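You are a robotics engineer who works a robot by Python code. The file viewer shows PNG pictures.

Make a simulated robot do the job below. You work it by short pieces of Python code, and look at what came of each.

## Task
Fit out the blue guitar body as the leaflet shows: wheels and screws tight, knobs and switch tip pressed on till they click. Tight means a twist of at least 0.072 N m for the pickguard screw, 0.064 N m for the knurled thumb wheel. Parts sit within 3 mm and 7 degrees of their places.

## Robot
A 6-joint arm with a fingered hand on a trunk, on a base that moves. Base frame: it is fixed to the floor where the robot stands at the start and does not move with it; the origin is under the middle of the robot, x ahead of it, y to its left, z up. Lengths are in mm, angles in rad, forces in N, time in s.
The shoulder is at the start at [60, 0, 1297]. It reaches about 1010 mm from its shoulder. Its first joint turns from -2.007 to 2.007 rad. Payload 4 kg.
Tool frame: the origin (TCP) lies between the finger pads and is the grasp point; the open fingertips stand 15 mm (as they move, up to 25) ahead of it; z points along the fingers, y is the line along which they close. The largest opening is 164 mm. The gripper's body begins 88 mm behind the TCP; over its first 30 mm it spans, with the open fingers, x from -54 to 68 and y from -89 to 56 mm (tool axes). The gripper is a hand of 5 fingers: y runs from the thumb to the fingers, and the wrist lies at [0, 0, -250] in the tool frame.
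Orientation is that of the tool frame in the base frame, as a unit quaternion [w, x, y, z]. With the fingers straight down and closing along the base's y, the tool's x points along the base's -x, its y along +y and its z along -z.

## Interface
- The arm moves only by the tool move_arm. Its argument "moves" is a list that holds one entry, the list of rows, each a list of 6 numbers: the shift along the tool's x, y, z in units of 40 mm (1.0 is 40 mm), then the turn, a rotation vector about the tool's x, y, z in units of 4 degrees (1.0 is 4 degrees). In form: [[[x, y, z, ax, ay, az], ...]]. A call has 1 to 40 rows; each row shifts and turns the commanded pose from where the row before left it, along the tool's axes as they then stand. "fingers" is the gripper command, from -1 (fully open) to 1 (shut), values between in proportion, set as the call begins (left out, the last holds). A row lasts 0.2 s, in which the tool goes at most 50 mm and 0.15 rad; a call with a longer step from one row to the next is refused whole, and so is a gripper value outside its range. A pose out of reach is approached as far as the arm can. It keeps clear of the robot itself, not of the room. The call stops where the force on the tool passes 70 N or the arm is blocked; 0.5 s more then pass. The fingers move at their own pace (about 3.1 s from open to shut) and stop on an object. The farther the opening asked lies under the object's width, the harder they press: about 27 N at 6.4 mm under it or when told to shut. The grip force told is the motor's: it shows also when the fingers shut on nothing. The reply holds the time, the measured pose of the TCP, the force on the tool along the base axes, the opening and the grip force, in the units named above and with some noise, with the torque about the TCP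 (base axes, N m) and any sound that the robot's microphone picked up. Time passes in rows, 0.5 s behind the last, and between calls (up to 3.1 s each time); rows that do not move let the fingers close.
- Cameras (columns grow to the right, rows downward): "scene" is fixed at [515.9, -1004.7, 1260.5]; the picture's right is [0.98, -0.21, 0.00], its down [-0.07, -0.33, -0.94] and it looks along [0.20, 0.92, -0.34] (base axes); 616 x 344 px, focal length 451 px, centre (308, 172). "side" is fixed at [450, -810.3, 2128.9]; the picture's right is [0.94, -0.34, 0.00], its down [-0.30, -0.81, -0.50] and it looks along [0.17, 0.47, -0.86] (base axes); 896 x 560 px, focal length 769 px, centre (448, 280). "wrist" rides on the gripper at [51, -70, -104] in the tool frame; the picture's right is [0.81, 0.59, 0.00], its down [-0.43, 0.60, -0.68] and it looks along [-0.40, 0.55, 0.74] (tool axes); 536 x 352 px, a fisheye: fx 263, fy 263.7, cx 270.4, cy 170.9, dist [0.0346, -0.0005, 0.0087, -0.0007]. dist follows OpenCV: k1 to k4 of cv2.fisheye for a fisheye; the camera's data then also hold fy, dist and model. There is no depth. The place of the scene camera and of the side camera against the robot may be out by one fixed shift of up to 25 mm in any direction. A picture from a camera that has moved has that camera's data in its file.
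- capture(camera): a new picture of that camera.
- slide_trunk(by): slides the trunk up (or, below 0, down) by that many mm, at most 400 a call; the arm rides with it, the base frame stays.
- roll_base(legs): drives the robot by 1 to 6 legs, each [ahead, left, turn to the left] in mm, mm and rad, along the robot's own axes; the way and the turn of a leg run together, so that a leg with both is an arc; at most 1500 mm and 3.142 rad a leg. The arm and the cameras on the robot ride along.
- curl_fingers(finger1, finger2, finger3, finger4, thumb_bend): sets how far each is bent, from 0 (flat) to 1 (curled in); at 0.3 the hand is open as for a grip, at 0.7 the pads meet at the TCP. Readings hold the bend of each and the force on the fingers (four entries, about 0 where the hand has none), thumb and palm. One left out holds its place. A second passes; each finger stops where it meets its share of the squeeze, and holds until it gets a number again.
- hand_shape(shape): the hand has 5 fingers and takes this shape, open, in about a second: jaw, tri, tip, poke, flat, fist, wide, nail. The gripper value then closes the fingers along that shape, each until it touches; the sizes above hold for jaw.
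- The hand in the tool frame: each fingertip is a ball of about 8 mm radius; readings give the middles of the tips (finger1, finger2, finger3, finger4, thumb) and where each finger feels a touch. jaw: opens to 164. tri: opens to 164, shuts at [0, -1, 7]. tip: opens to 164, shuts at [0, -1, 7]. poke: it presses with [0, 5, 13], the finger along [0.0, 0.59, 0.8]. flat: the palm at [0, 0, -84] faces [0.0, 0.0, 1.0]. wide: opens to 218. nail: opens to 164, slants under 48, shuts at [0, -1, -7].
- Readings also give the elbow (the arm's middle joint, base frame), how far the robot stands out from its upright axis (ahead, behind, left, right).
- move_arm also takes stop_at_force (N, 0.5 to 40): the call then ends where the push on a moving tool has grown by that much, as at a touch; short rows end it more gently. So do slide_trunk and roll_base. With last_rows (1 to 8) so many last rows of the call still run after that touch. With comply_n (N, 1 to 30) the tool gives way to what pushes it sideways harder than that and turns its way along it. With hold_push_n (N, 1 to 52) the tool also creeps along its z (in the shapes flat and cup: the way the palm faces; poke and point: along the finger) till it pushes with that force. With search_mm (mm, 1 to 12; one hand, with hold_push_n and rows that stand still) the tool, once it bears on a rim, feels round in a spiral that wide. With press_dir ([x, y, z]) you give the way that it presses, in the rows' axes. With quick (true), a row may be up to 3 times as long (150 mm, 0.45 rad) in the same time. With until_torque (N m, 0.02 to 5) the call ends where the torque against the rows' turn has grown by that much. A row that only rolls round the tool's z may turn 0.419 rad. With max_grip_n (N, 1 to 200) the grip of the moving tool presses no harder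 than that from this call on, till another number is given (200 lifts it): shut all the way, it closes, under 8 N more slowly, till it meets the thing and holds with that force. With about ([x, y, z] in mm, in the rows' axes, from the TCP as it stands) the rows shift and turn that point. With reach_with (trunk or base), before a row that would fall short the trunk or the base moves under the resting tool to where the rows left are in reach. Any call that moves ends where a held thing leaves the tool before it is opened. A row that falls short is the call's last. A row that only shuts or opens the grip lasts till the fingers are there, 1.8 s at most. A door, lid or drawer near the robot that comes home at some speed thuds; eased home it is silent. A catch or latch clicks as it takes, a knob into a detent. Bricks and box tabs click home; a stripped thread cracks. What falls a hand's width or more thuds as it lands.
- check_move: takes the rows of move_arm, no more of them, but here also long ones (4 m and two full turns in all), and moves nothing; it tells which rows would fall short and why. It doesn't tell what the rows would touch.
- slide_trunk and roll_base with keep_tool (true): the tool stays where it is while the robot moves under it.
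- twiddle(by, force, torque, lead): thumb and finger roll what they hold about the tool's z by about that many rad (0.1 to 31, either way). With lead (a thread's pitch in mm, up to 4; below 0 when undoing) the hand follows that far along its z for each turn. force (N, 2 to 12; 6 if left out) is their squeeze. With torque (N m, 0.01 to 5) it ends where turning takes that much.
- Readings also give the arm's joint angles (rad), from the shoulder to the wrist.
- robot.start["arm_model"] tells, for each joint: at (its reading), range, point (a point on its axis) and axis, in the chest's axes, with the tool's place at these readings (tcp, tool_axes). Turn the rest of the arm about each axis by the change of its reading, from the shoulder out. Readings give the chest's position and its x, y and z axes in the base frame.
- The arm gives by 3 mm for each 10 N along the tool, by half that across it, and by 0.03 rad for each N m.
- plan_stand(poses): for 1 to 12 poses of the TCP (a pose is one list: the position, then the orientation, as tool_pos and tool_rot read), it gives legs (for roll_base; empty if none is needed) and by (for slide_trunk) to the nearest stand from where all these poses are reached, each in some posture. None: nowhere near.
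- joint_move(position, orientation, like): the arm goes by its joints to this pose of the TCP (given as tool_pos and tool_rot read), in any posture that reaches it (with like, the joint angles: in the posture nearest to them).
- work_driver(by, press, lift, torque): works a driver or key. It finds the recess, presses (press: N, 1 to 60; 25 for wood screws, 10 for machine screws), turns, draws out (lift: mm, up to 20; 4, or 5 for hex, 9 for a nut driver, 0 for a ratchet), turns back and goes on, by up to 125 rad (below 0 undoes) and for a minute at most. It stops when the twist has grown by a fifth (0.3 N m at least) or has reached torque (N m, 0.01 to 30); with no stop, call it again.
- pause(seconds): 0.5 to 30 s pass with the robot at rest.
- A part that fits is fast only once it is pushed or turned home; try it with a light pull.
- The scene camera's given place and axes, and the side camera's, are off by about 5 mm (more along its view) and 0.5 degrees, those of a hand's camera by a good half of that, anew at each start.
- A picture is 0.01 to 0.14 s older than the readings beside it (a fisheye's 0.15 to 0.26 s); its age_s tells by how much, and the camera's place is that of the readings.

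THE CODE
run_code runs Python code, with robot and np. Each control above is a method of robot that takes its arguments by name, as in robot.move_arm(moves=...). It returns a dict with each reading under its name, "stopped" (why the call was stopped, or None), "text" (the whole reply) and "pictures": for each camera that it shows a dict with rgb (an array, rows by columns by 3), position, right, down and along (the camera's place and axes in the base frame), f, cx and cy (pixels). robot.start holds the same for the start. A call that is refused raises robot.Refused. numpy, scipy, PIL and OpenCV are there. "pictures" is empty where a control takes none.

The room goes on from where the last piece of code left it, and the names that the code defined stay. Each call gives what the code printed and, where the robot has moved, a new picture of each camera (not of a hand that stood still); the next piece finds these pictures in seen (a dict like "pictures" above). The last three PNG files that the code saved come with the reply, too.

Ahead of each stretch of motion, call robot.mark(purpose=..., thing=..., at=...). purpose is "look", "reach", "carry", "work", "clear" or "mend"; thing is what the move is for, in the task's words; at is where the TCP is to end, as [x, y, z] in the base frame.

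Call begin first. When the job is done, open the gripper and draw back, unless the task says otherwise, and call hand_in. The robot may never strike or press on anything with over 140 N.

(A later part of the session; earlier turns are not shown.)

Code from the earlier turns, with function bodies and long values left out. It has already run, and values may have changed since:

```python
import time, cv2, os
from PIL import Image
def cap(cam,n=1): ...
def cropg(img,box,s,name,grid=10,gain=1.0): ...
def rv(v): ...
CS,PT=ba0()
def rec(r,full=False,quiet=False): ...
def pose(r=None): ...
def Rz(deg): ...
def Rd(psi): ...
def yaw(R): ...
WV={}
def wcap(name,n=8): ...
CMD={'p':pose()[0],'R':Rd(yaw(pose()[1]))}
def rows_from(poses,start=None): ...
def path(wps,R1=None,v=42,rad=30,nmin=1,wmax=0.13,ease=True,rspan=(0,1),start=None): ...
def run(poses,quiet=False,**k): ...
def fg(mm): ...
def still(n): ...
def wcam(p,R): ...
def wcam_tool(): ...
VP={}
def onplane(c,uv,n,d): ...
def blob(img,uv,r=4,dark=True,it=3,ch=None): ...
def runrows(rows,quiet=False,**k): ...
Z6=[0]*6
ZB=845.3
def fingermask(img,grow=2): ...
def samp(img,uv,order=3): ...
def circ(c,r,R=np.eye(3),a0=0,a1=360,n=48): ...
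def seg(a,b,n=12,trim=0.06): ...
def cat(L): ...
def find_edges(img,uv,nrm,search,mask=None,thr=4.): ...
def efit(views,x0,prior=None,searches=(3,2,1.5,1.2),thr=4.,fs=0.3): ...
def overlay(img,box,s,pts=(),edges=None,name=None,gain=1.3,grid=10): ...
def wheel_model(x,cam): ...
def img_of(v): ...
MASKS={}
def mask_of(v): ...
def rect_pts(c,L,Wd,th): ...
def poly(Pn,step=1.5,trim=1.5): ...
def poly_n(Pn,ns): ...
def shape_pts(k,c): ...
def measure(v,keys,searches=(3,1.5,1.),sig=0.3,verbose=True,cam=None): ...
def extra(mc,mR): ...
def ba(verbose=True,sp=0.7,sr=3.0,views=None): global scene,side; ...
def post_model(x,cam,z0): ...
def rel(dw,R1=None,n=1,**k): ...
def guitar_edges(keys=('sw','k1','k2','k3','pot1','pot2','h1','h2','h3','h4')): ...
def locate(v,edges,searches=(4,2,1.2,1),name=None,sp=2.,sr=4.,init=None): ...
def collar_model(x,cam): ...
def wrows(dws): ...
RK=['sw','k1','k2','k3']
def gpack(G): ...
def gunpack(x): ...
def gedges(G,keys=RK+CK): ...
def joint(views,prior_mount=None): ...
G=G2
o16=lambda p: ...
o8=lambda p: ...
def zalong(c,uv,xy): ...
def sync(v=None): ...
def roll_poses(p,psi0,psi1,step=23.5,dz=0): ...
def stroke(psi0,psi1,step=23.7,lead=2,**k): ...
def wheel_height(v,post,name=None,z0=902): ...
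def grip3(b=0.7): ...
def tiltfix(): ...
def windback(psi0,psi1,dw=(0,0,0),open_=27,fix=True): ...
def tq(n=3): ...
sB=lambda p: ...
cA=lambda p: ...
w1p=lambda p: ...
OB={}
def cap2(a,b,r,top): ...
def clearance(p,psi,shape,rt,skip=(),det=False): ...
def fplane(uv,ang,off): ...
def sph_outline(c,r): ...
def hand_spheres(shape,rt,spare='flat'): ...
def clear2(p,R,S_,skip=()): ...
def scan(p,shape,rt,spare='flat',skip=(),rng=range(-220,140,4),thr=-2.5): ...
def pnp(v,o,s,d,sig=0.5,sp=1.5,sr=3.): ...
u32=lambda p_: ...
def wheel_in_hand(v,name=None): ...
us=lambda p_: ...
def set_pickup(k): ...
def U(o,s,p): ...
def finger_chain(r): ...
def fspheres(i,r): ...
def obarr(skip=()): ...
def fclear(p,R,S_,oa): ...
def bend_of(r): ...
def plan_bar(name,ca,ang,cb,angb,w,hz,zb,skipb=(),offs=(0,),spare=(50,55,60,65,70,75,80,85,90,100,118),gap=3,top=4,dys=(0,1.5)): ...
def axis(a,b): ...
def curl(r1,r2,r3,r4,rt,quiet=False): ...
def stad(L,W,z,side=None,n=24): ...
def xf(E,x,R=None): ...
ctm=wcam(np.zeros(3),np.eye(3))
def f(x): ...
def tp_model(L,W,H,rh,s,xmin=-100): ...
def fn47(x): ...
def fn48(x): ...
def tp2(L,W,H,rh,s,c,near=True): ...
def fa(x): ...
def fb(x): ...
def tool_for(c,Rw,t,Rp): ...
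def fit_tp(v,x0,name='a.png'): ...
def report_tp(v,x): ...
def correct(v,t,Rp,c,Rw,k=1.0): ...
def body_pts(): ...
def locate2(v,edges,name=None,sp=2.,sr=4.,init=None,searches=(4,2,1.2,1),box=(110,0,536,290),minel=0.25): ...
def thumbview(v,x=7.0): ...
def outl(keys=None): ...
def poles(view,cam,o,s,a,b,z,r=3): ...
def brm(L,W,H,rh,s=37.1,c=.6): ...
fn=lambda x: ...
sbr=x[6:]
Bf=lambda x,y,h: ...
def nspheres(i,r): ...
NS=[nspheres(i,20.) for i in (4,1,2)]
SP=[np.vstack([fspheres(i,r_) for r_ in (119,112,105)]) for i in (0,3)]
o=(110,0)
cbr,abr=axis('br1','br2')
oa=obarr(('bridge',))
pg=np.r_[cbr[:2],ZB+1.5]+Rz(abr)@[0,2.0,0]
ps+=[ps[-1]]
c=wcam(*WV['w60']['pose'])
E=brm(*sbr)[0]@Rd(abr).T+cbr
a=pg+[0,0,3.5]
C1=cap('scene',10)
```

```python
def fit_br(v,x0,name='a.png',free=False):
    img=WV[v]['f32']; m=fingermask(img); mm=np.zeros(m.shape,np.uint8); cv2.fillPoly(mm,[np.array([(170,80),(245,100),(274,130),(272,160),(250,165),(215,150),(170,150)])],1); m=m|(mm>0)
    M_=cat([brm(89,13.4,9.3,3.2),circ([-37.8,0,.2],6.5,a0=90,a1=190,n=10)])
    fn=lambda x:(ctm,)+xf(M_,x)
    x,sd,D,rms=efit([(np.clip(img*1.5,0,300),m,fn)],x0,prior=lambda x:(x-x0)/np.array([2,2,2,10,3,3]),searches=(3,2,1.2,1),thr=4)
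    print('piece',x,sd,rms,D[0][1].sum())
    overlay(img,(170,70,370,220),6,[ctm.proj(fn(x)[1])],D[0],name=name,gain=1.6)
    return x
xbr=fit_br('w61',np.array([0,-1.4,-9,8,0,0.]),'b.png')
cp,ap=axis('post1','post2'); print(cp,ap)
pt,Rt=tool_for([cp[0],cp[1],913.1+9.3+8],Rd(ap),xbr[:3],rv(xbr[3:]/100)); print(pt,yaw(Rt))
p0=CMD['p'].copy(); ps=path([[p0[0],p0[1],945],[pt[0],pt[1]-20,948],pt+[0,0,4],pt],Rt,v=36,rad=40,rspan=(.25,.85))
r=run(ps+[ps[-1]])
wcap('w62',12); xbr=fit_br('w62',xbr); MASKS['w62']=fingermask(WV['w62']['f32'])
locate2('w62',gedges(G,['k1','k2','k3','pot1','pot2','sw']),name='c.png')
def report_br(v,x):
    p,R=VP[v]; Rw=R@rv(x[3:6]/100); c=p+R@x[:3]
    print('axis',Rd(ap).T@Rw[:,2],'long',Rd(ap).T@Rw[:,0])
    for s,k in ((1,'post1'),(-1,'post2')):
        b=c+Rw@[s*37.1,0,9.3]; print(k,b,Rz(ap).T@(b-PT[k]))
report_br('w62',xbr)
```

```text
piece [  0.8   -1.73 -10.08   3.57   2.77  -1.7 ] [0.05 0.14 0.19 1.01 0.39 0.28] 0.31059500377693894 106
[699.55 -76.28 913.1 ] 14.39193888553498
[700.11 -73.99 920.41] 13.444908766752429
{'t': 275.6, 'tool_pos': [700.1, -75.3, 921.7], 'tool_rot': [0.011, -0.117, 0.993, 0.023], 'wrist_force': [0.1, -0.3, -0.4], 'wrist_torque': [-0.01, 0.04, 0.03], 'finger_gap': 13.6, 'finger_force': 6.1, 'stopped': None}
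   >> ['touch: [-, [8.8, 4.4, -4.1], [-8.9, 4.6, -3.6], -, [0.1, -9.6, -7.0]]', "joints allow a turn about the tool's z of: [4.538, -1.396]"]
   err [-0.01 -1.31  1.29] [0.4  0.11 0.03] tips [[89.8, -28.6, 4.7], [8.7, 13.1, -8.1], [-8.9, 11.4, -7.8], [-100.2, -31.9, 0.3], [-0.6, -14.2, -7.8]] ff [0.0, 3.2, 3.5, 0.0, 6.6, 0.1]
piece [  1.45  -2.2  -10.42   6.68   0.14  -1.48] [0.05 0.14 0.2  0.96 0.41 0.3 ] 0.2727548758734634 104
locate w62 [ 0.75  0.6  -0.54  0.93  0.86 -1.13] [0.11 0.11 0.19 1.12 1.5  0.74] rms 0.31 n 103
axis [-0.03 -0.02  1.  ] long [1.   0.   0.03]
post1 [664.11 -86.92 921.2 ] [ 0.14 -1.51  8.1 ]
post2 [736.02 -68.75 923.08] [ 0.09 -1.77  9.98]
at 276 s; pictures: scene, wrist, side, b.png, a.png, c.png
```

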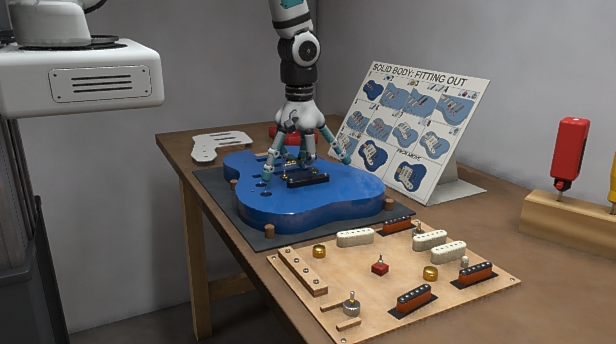

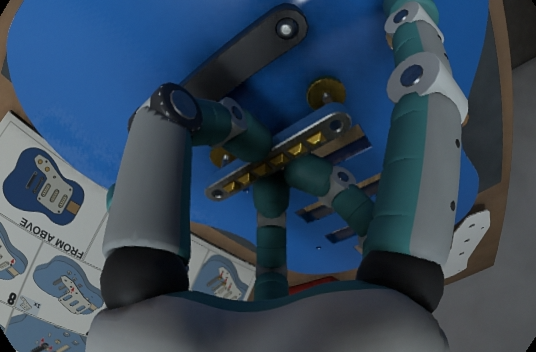

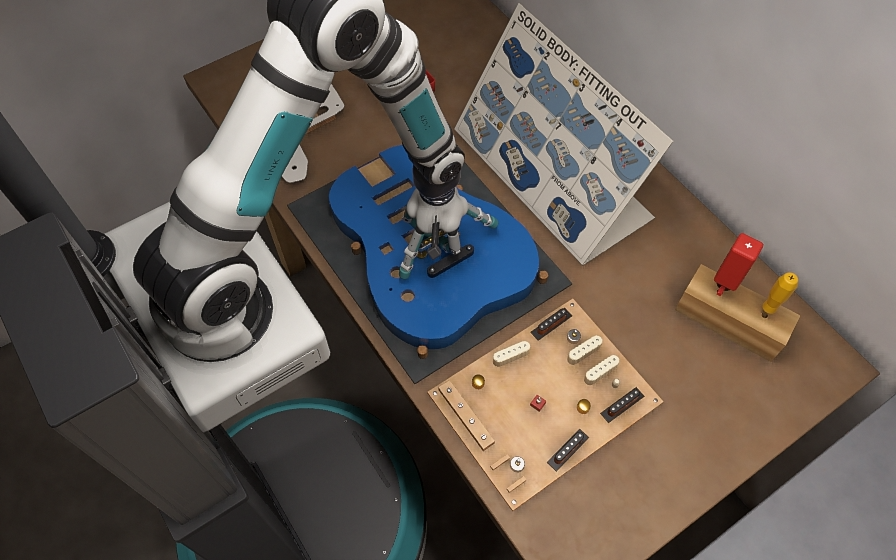

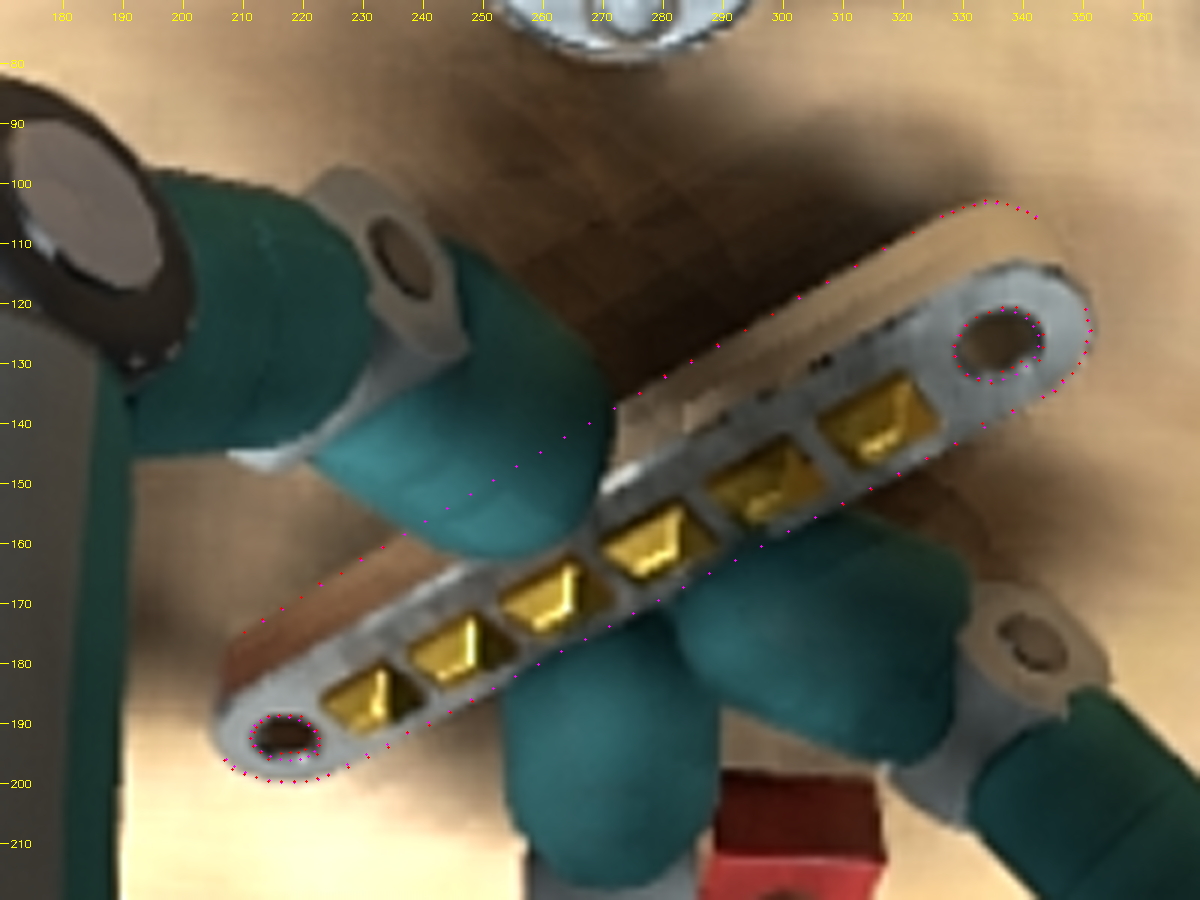

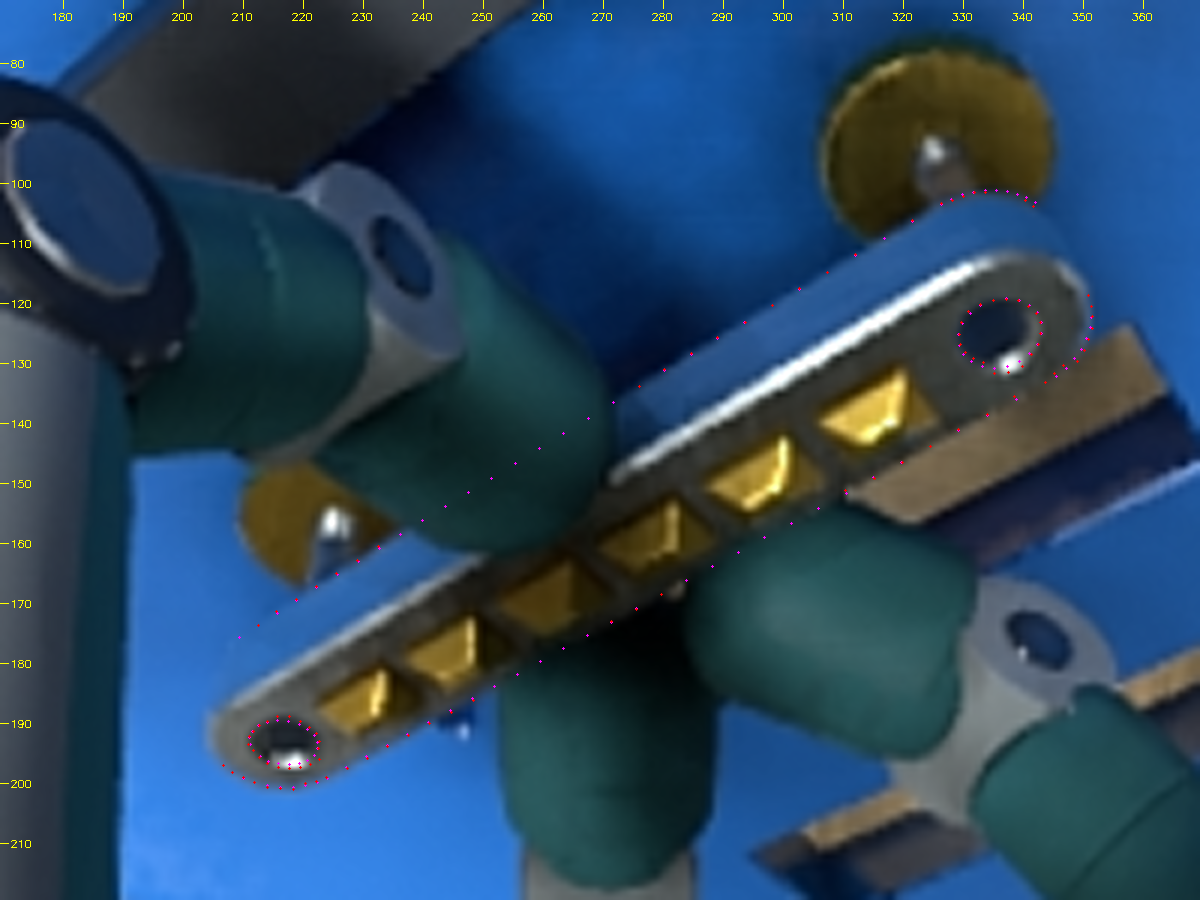

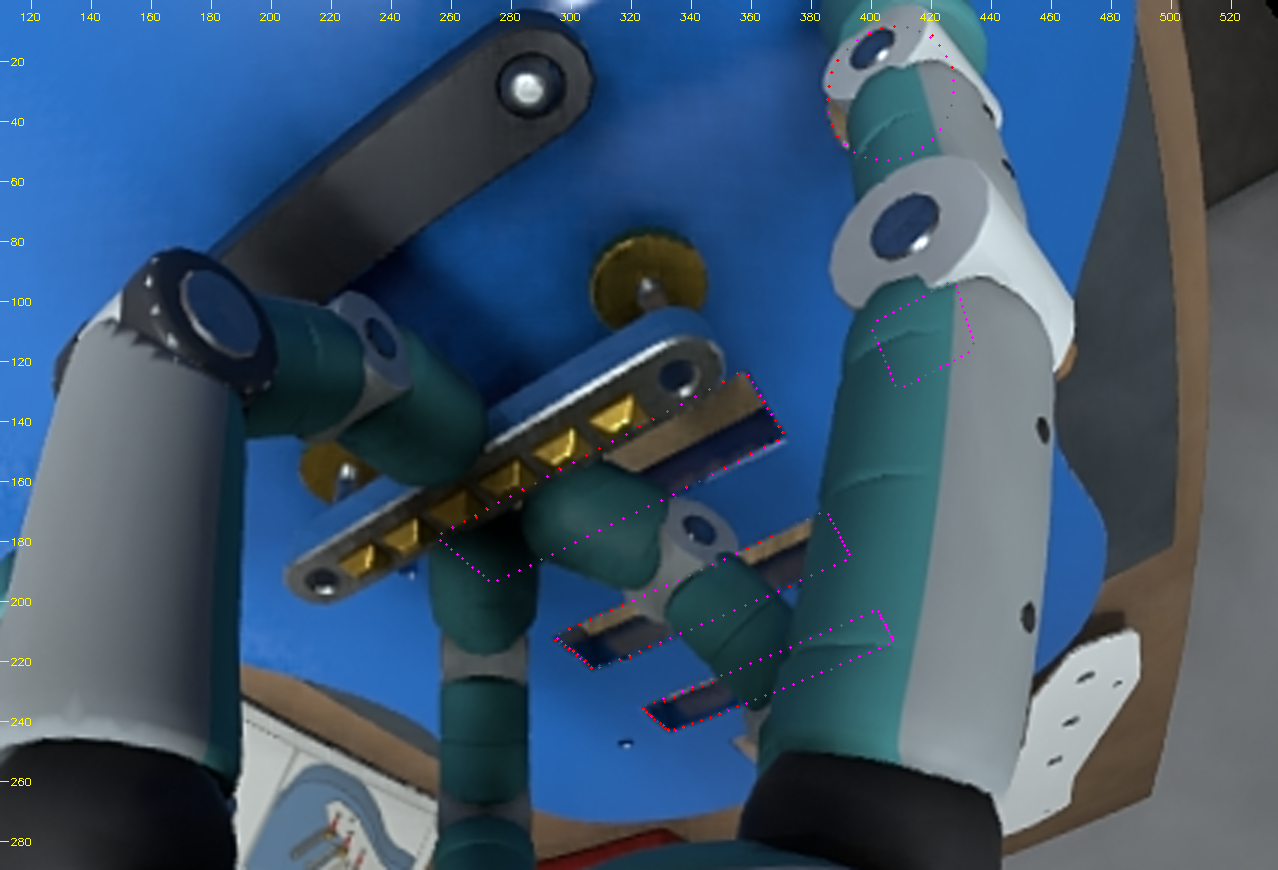

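```python
print(CS['w62'].proj(np.array([np.r_[PT['post1'][:2],901.3],PT['stud1']])),U((170,70),6,(938,153)),U((110,0),3,(529,88)))
xx=xbr.copy(); xx[4]=1.0; xx[3]=5.5
pt,Rt=correct('w62',xx[:3],rv(xx[3:]/100),[cp[0],cp[1],913.1+9.3+3],Rd(ap)); print(pt-CMD['p'])
d=pt-CMD['p']; d[:2]*=0.75
ps=path([CMD['p']+d],Rt,v=2.5); r=run(ps+[ps[-1]],stop_at_force=3)
wcap('w63',12); xbr=fit_br('w63',xbr); MASKS['w63']=fingermask(WV['w63']['f32'])
locate2('w63',gedges(G,['k1','k2','k3','sw']),init=(WV['w63']['pose'][0]+[.7,.5,-.5],WV['w63']['pose'][1])); report_br('w63',xbr)
W_=np.vstack([circ(np.r_[PT[k][:2],901.3],10.6,n=30)[0] for k in ('post1','post2')]+[circ(PT['stud1'],2.2,n=12)[0]])
overlay(WV['w63']['f32'],(190,10,390,220),5,[CS['w63'].proj(W_)],name='b.png',gain=1.8)
```

```text
[[326.75  95.55]
 [286.66  29.19]] [326.33  95.5 ] [286.33  29.33]
[-0.44  1.48 -6.03]
{'t': 277.2, 'tool_pos': [701.8, -75.0, 914.3], 'tool_rot': [0.004, -0.116, 0.993, 0.025], 'wrist_force': [0.3, 0.4, -1.5], 'wrist_torque': [0.0, -0.02, 0.02], 'finger_gap': 13.7, 'finger_force': 6.0, 'stopped': None}
   >> ['touch: [-, [9.1, 5.5, -3.8], [-8.3, 4.8, -4.1], -, [-0.2, -8.7, -5.1]]', "joints allow a turn about the tool's z of: [4.538, -1.396]"]
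   err [ 2.02 -2.12 -0.08] [ 0.15 -0.16 -0.27] tips [[89.8, -28.6, 4.7], [8.7, 13.1, -8.1], [-8.9, 11.4, -7.8], [-100.2, -31.9, 0.3], [-0.6, -14.2, -7.8]] ff [0.1, 3.2, 3.5, 0.0, 6.7, 0.1]
piece [  1.41  -2.16 -10.33   6.49  -0.08  -1.19] [0.05 0.13 0.19 0.98 0.41 0.3 ] 0.26624595862972295 106
locate w63 [-0.97  0.16  1.12  1.51  0.5  -1.69] [0.12 0.21 0.27 1.26 1.59 1.1 ] rms 0.26 n 88
axis [-0.01 -0.01  1.  ] long [1.   0.01 0.01]
post1 [664.78 -86.3  915.27] [ 0.95 -1.07  2.17]
post2 [736.81 -68.49 916.35] [ 0.91 -1.72  3.25]
at 277 s; pictures: scene, wrist, side, a.png, b.png
```

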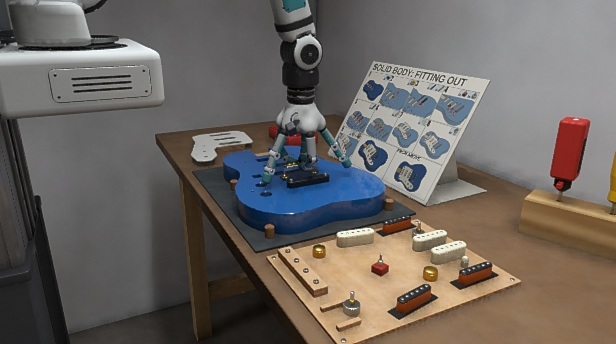

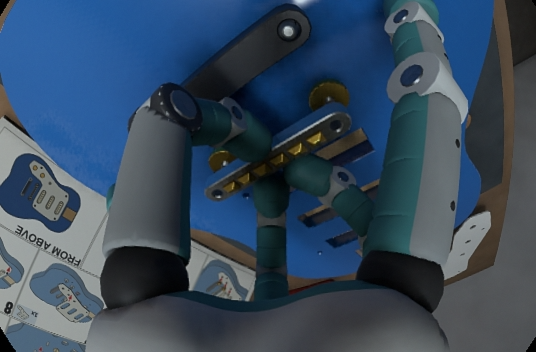

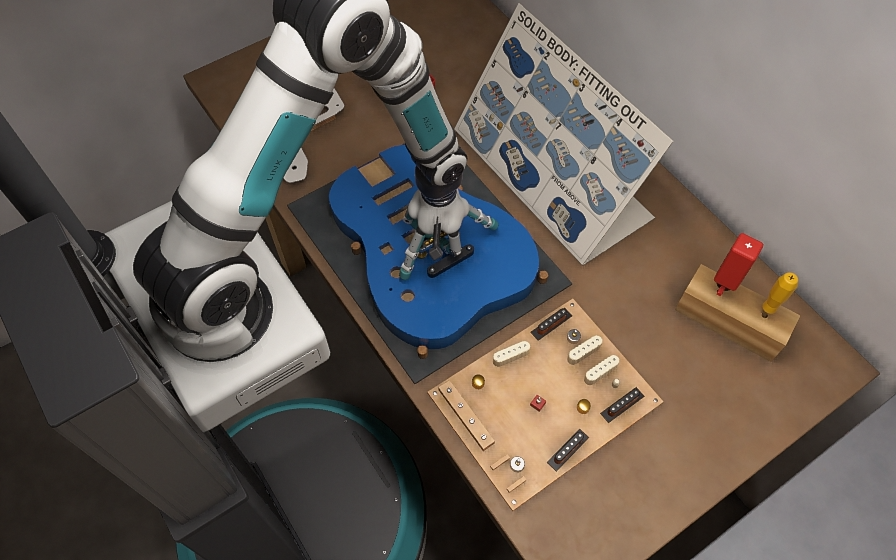

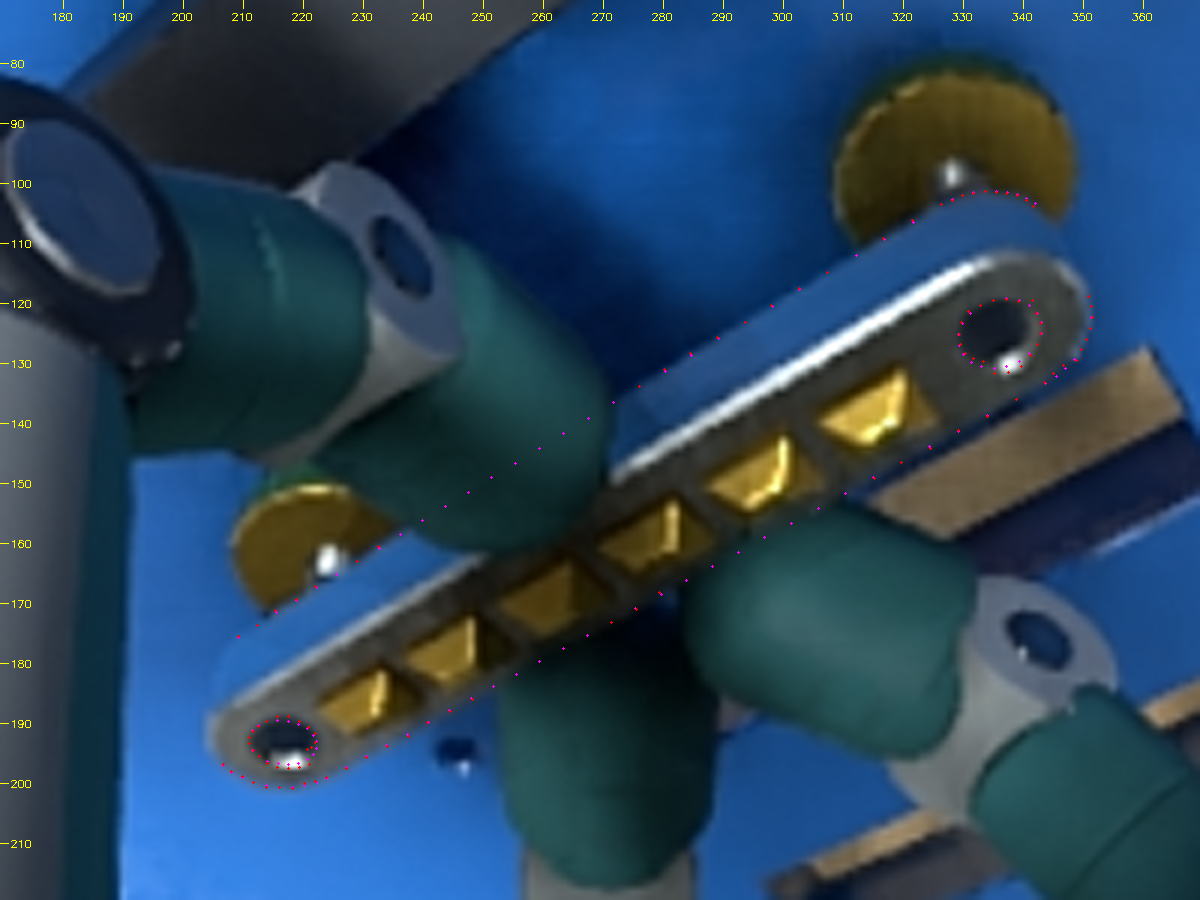

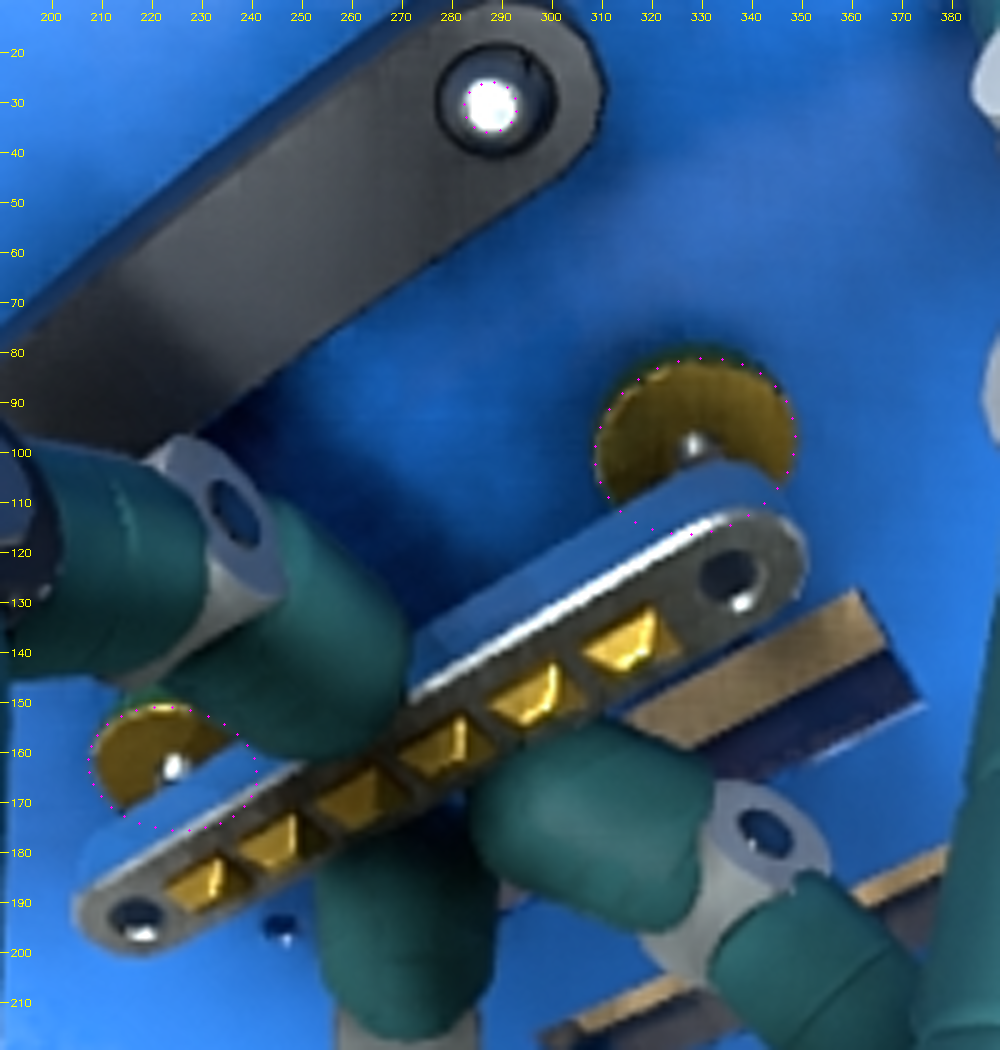

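```python
d=Rz(ap)@np.array([-.8,1.2,-0.8]); ps=path([CMD['p']+d],Rz(0.45)@CMD['R'],nmin=2); r=run(ps+[ps[-1]],stop_at_force=3)
wcap('w64',12); xbr=fit_br('w64',xbr,name=None); MASKS['w64']=fingermask(WV['w64']['f32'])
locate2('w64',gedges(G,['k1','k2','k3','sw']),init=(WV['w64']['pose'][0]+[0,.5,.5],WV['w64']['pose'][1])); report_br('w64',xbr)
overlay(WV['w64']['f32'],(190,10,390,220),5,[CS['w64'].proj(W_)],name='b.png',gain=1.8)
```

```text
{'t': 278.0, 'tool_pos': [699.4, -73.2, 914.5], 'tool_rot': [-0.001, -0.119, 0.993, 0.025], 'wrist_force': [-0.3, -0.1, 0.0], 'wrist_torque': [-0.01, -0.01, 0.01], 'finger_gap': 13.7, 'finger_force': 6.0, 'stopped': None}
   >> ['touch: [-, [9.1, 4.5, -5.9], [-9.3, 4.4, -4.9], -, [-0.1, -9.2, -7.1]]', "joints allow a turn about the tool's z of: [4.538, -1.396]"]
   err [ 0.7  -1.28  0.92] [ 0.08  0.4  -0.37] tips [[89.8, -28.6, 4.7], [8.7, 13.1, -8.1], [-8.9, 11.4, -7.8], [-100.2, -31.9, 0.3], [-0.6, -14.2, -7.8]] ff [0.0, 2.9, 3.4, 0.0, 6.4, 0.1]
piece [ 0.84 -1.58 -8.92  6.28 -1.5   1.64] [0.06 0.13 0.19 1.04 0.42 0.31] 0.2834628645330148 104
locate w64 [ 1.07 -1.37  0.18  1.42  0.55  0.55] [0.12 0.22 0.28 1.29 1.63 1.13] rms 0.29 n 91
axis [-0.02 -0.01  1.  ] long [1.   0.03 0.02]
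post1 [664.12 -84.5  914.03] [0.75 0.84 0.93]
post2 [736.48 -68.14 915.4 ] [ 0.68 -1.3   2.3 ]
at 278 s; pictures: scene, wrist, side, b.png
```

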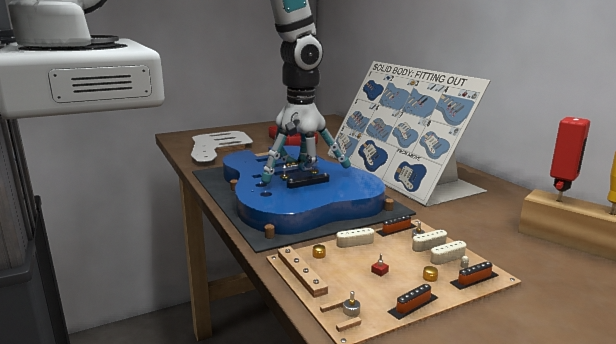

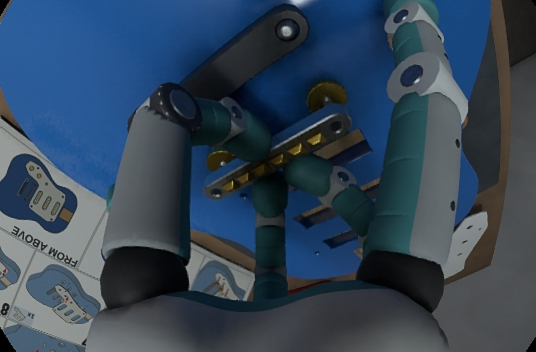

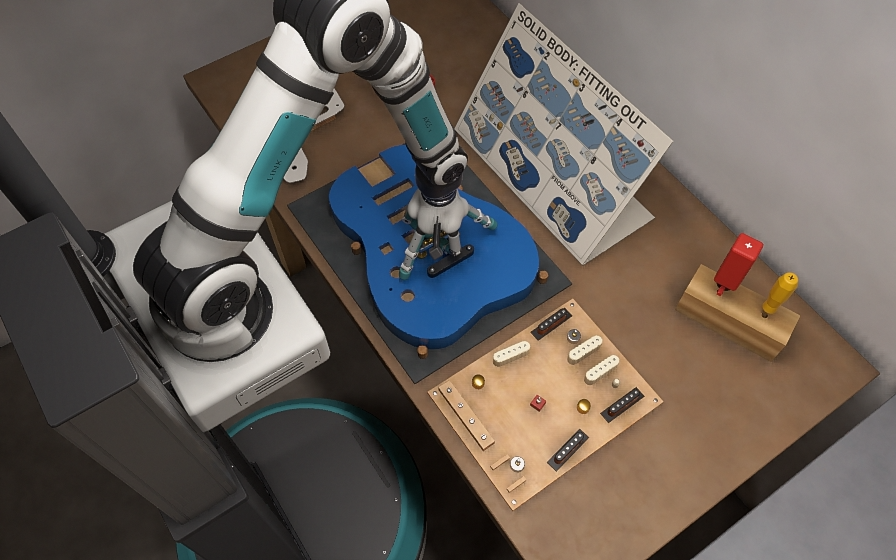

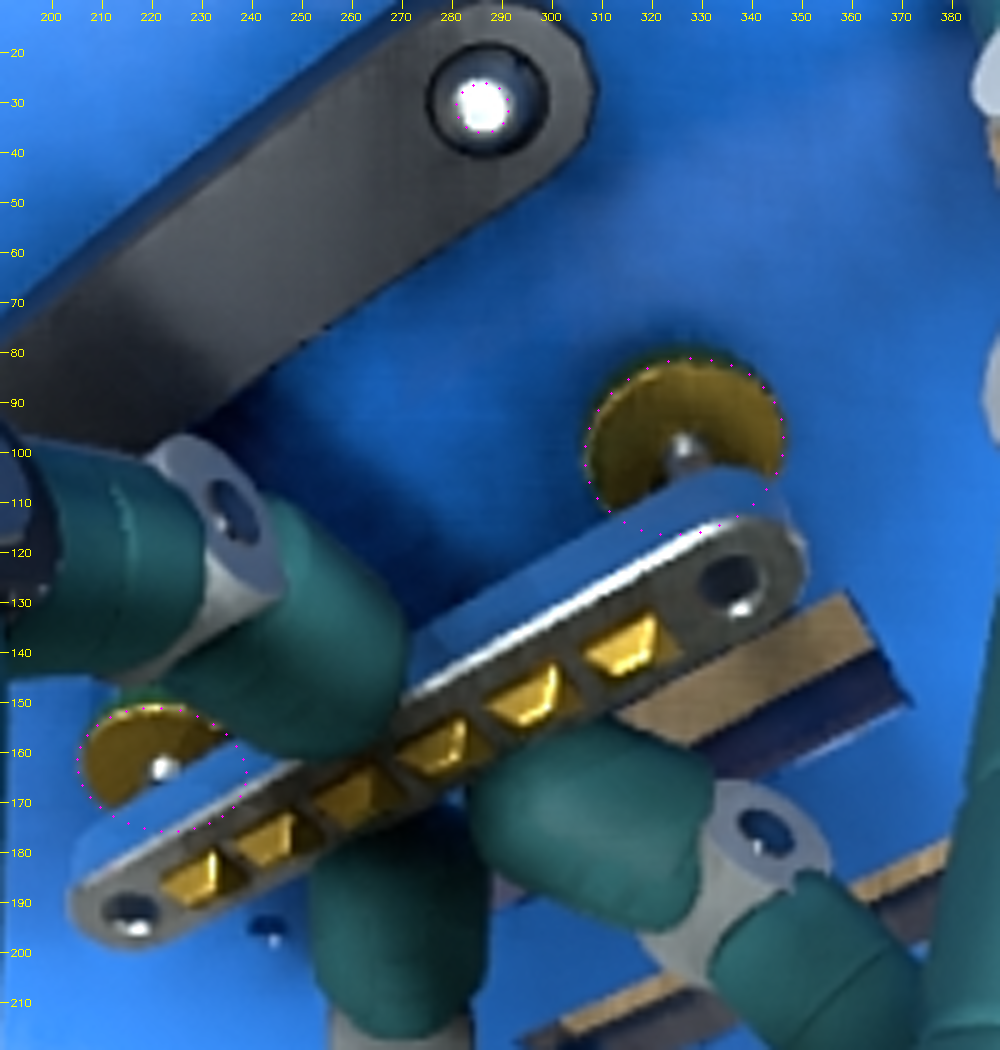

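```python
d=Rz(ap)@np.array([-.5,.15,0]); ps=path([CMD['p']+d],Rz(1.2)@CMD['R'],nmin=2)
ps+=path([ps[-1][0]+[0,0,-10.5]],v=1.1,ease=False,start=ps[-1]); r=run(ps,stop_at_force=2.5)
wcap('w65',12); xbr=fit_br('w65',xbr,name=None); MASKS['w65']=fingermask(WV['w65']['f32'])
locate2('w65',gedges(G,['k1','k2','k3','sw']),init=(WV['w65']['pose'][0]+[0,0,.5],WV['w65']['pose'][1])); report_br('w65',xbr)
overlay(WV['w65']['f32'],(190,10,390,220),5,[CS['w65'].proj(W_)],name='b.png',gain=1.8)
```

```text
{'t': 280.7, 'tool_pos': [699.8, -73.3, 905.3], 'tool_rot': [-0.001, -0.133, 0.991, 0.027], 'wrist_force': [-0.3, -0.6, -1.5], 'wrist_torque': [-0.02, 0.0, 0.0], 'finger_gap': 12.9, 'finger_force': 5.8, 'stopped': None}
   >> ['touch: [-, [9.3, 5.0, -4.5], [-9.6, 5.4, -5.0], -, [0.3, -9.4, -5.6]]', "joints allow a turn about the tool's z of: [4.538, -1.396]"]
   err [ 1.62 -1.4   2.22] [0.31 0.39 0.05] tips [[89.8, -28.6, 4.7], [9.0, 11.6, -6.8], [-9.8, 9.9, -6.8], [-100.2, -31.9, 0.3], [0.0, -15.1, -7.3]] ff [0.1, 2.9, 3.4, 0.0, 6.3, 0.0]
piece [ 1.26 -2.31 -9.53  6.3  -0.14  0.62] [0.05 0.14 0.19 1.08 0.41 0.3 ] 0.2919690231252773 104
locate w65 [-0.23  0.6   0.23 -1.07 -0.58 -2.31] [0.12 0.24 0.28 1.21 1.59 1.11] rms 0.25 n 94
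axis [-0.01 -0.01  1.  ] long [ 1.   -0.01  0.01]
post1 [663.26 -85.3  905.87] [-0.28  0.28 -7.23]
post2 [735.   -66.36 906.37] [-0.32  0.79 -6.73]
at 281 s; pictures: scene, wrist, side, b.png
```

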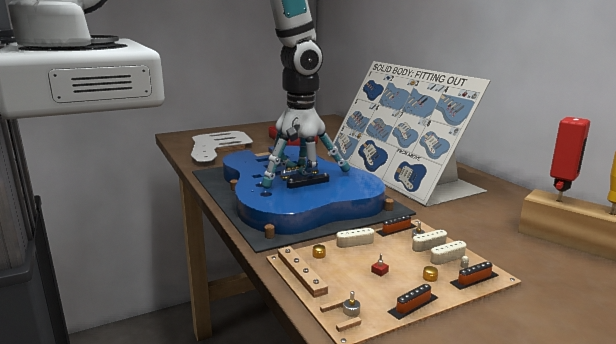

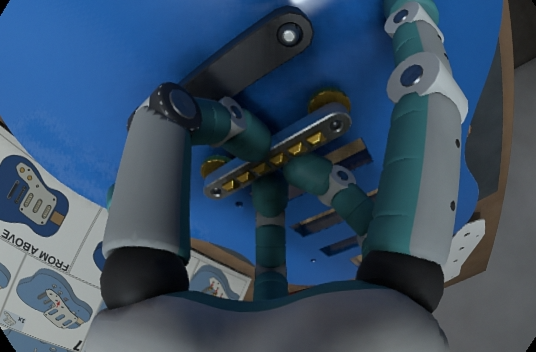

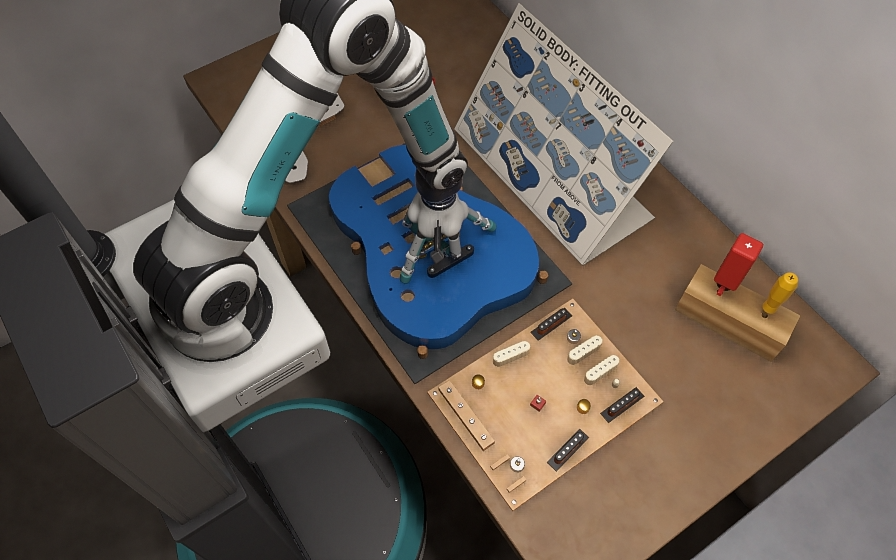

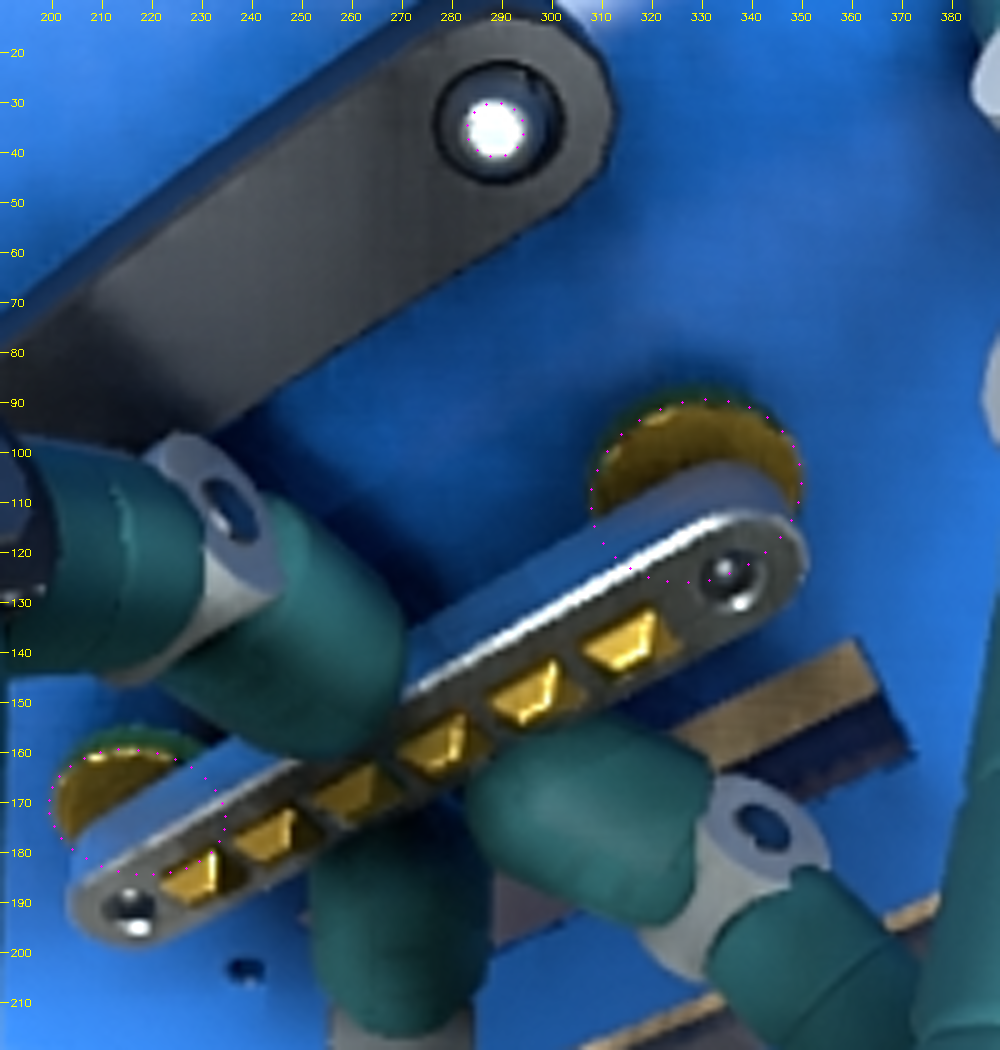

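```python
r=run(path([CMD['p']+[0,0,-4.5]],v=1.2,ease=False),stop_at_force=2.5)
robot.mark(purpose='clear',thing='bridge',at=[700,-74,935])
r=run(still(2),fingers=fg(22),max_grip_n=200)
wcap('w66',12); MASKS['w66']=fingermask(WV['w66']['f32'])
locate2('w66',gedges(G,['k1','k2','k3','sw']),init=(WV['w66']['pose'][0]+[0,0,.5],WV['w66']['pose'][1]))
E=brm(89,13.4,9.3,3.2)[0]@Rd(ap).T+np.r_[cp[:2],901.3+9.3]
overlay(WV['w66']['f32'],(190,10,390,220),5,[CS['w66'].proj(W_),CS['w66'].proj(E)],name='b.png',gain=1.8)
```

```text
{'t': 281.9, 'tool_pos': [699.5, -73.5, 904.5], 'tool_rot': [-0.002, -0.132, 0.991, 0.026], 'wrist_force': [1.0, 0.2, 0.1], 'wrist_torque': [-0.06, 0.1, -0.01], 'finger_gap': 12.8, 'finger_force': 6.1, 'stopped': "stopped in row 3: the force on the tool changed by as much as was asked; the commanded pose now lies on the row's line, as far along as the tool got"}
   >> ['touch: [[91.3, -29.6, 11.8], [9.8, 4.0, -5.5], [-8.5, 4.6, -6.3], -, [-0.2, -9.0, -6.1]]', "joints allow a turn about the tool's z of: [4.538, -1.396]", "stopped in row 3: the force on the tool changed by as much as was asked; the commanded pose now lies on the row's line, as far along as the tool got"]
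   err [0. 0. 0.] [ 0.18  0.49 -0.06] tips [[91.5, -28.9, 5.4], [9.0, 11.6, -6.8], [-9.8, 9.9, -6.8], [-100.2, -31.9, 0.3], [0.0, -15.1, -7.3]] ff [1.3, 3.0, 3.3, 0.1, 6.3, 0.0]
{'t': 283.2, 'tool_pos': [699.3, -73.6, 904.6], 'tool_rot': [-0.002, -0.132, 0.991, 0.026], 'wrist_force': [0.1, 0.5, 1.1], 'wrist_torque': [-0.02, 0.07, -0.02], 'finger_gap': 20.8, 'finger_force': 0.1, 'stopped': None}
   >> ['mean force: [0.08, 0.0, 0.52]', 'touch: [[90.3, -30.5, 11.6], -, -, -, -]', "joints allow a turn about the tool's z of: [4.538, -1.396]"]
   err [-0.2 -0.1  0.1] [ 0.18  0.49 -0.06] tips [[91.3, -29.5, 4.9], [10.7, 15.4, -6.7], [-11.9, 14.9, -6.8], [-100.2, -31.9, 0.3], [0.1, -19.4, -7.0]] ff [0.7, 0.0, 0.0, 0.0, 0.1, 0.0]
locate w66 [ 0.53 -0.52 -1.27 -1.01 -0.16  2.77] [0.13 0.24 0.27 1.2  1.58 1.14] rms 0.27 n 98
at 283 s; pictures: scene, wrist, side, b.png
```

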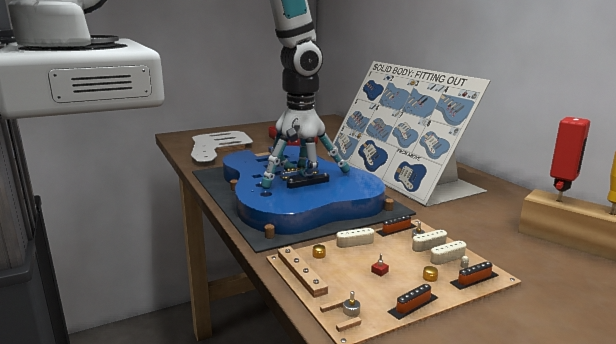

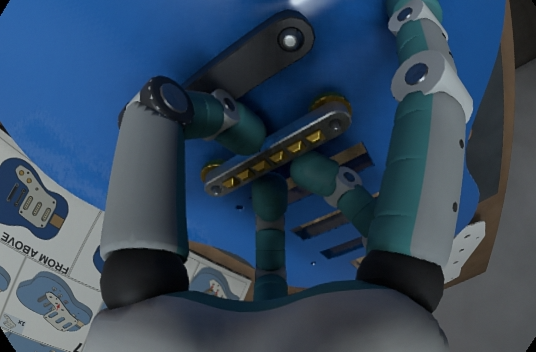

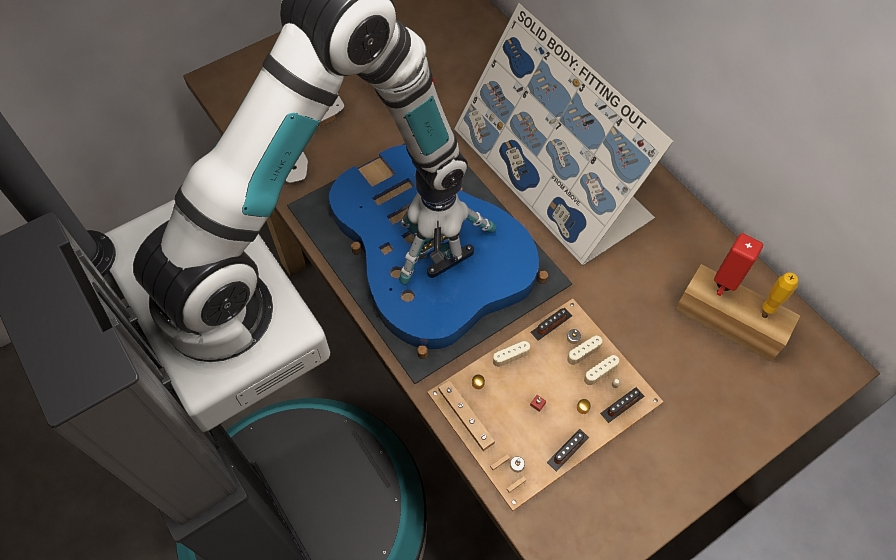

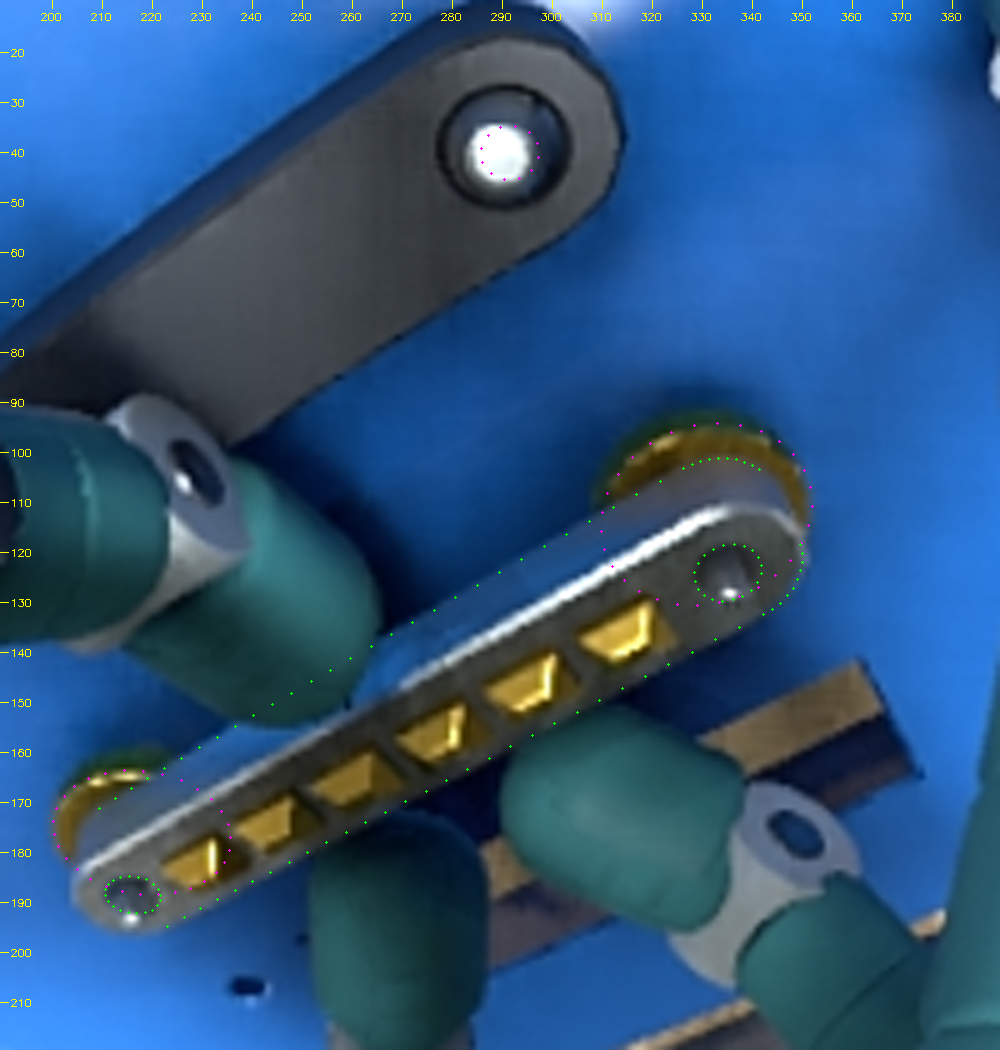

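```python
OB.pop('bridge'); OB['bridgep']=[cap2(PT['post1'],PT['post2'],7,915)]
def sideview(v,c,h0,h1,w=22,res=0.08,gain=1.4,cam=None):
    """resample a wrist picture on the upright plane through c that faces the camera"""
    cam=cam or (CS[v] if v in CS else wcam(*WV[v]['pose'])); d=np.array(c[:2])-cam.c[:2]; d/=np.linalg.norm(d); e=np.array([d[1],-d[0],0])
    s=np.arange(-w,w,res); h=np.arange(h1,h0,-res); S_,H_=np.meshgrid(s,h)
    X=np.r_[c[:2],0]+S_[...,None]*e+H_[...,None]*np.array([0,0,1.]); uv=cam.proj(X.reshape(-1,3)).reshape(*S_.shape,2).astype(np.float32)-.5
    im=np.clip(cv2.remap(WV[v]['f32']*gain,uv[...,0],uv[...,1],cv2.INTER_CUBIC),0,255).astype(np.uint8).copy()
    for z in range(int(np.ceil(h0/5))*5,int(h1),5): y=int((h1-z)/res); cv2.line(im,(0,y),(12,y),(255,255,0),1); cv2.line(im,(int(w/res)-4,y),(int(w/res)+4,y),(0,255,0),1); cv2.putText(im,str(z),(14,y+4),0,.4,(255,255,0),1)
    for x in range(-20,21,5): X_=int((x+w)/res); cv2.line(im,(X_,0),(X_,10),(255,255,0),1); cv2.putText(im,str(x),(X_-8,22),0,.4,(255,255,0),1)
    return im
Image.fromarray(np.hstack([sideview('w60',(763.0,-416),830,890),sideview('w59',(763.0,-416),830,890),sideview('w47',(873.1,-321.8),830,890)])).save('a.png')
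def floor(v,k,zs):
    g=G[k]; P_=[(np.vstack([s_[0] for s_ in [poly_n(rect_pts([g[0],g[1],z],g[2],g[3],G['th']),(16,16))]]) if k in RK else circ([g[0],g[1],z],g[2],n=40)[0]) for z in zs]
    uv=CS[v].proj(np.array([g[0],g[1],G['z']])); b=(int(max(uv[0]-35,0)),int(max(uv[1]-35,0)),int(max(uv[0]-35,0))+70,int(max(uv[1]-35,0))+70)
    return overlay(WV[v]['f32'],b,8,[CS[v].proj(p_) for p_ in P_],gain=1.8)
print([v for v in CS if v in WV and VP[v][0][1]>-200])
Image.fromarray(np.hstack([floor('w49','pot2',(878,874,870)),floor('w16','sw',(878,874,870)),floor('w62','k3',(878,874,870))])).save('b.png')
```

```text
['w8', 'w9', 'w10', 'w11', 'w12', 'w13', 'w14', 'w15', 'w16', 'w17', 'w19', 'w21', 'w22', 'w23', 'w24', 'w25', 'w36', 'w37', 'w38', 'w39', 'w40', 'w42', 'w48', 'w49', 'w50', 'w52', 'w62', 'w63', 'w64', 'w65', 'w66']
at 283 s; pictures: a.png, b.png
```

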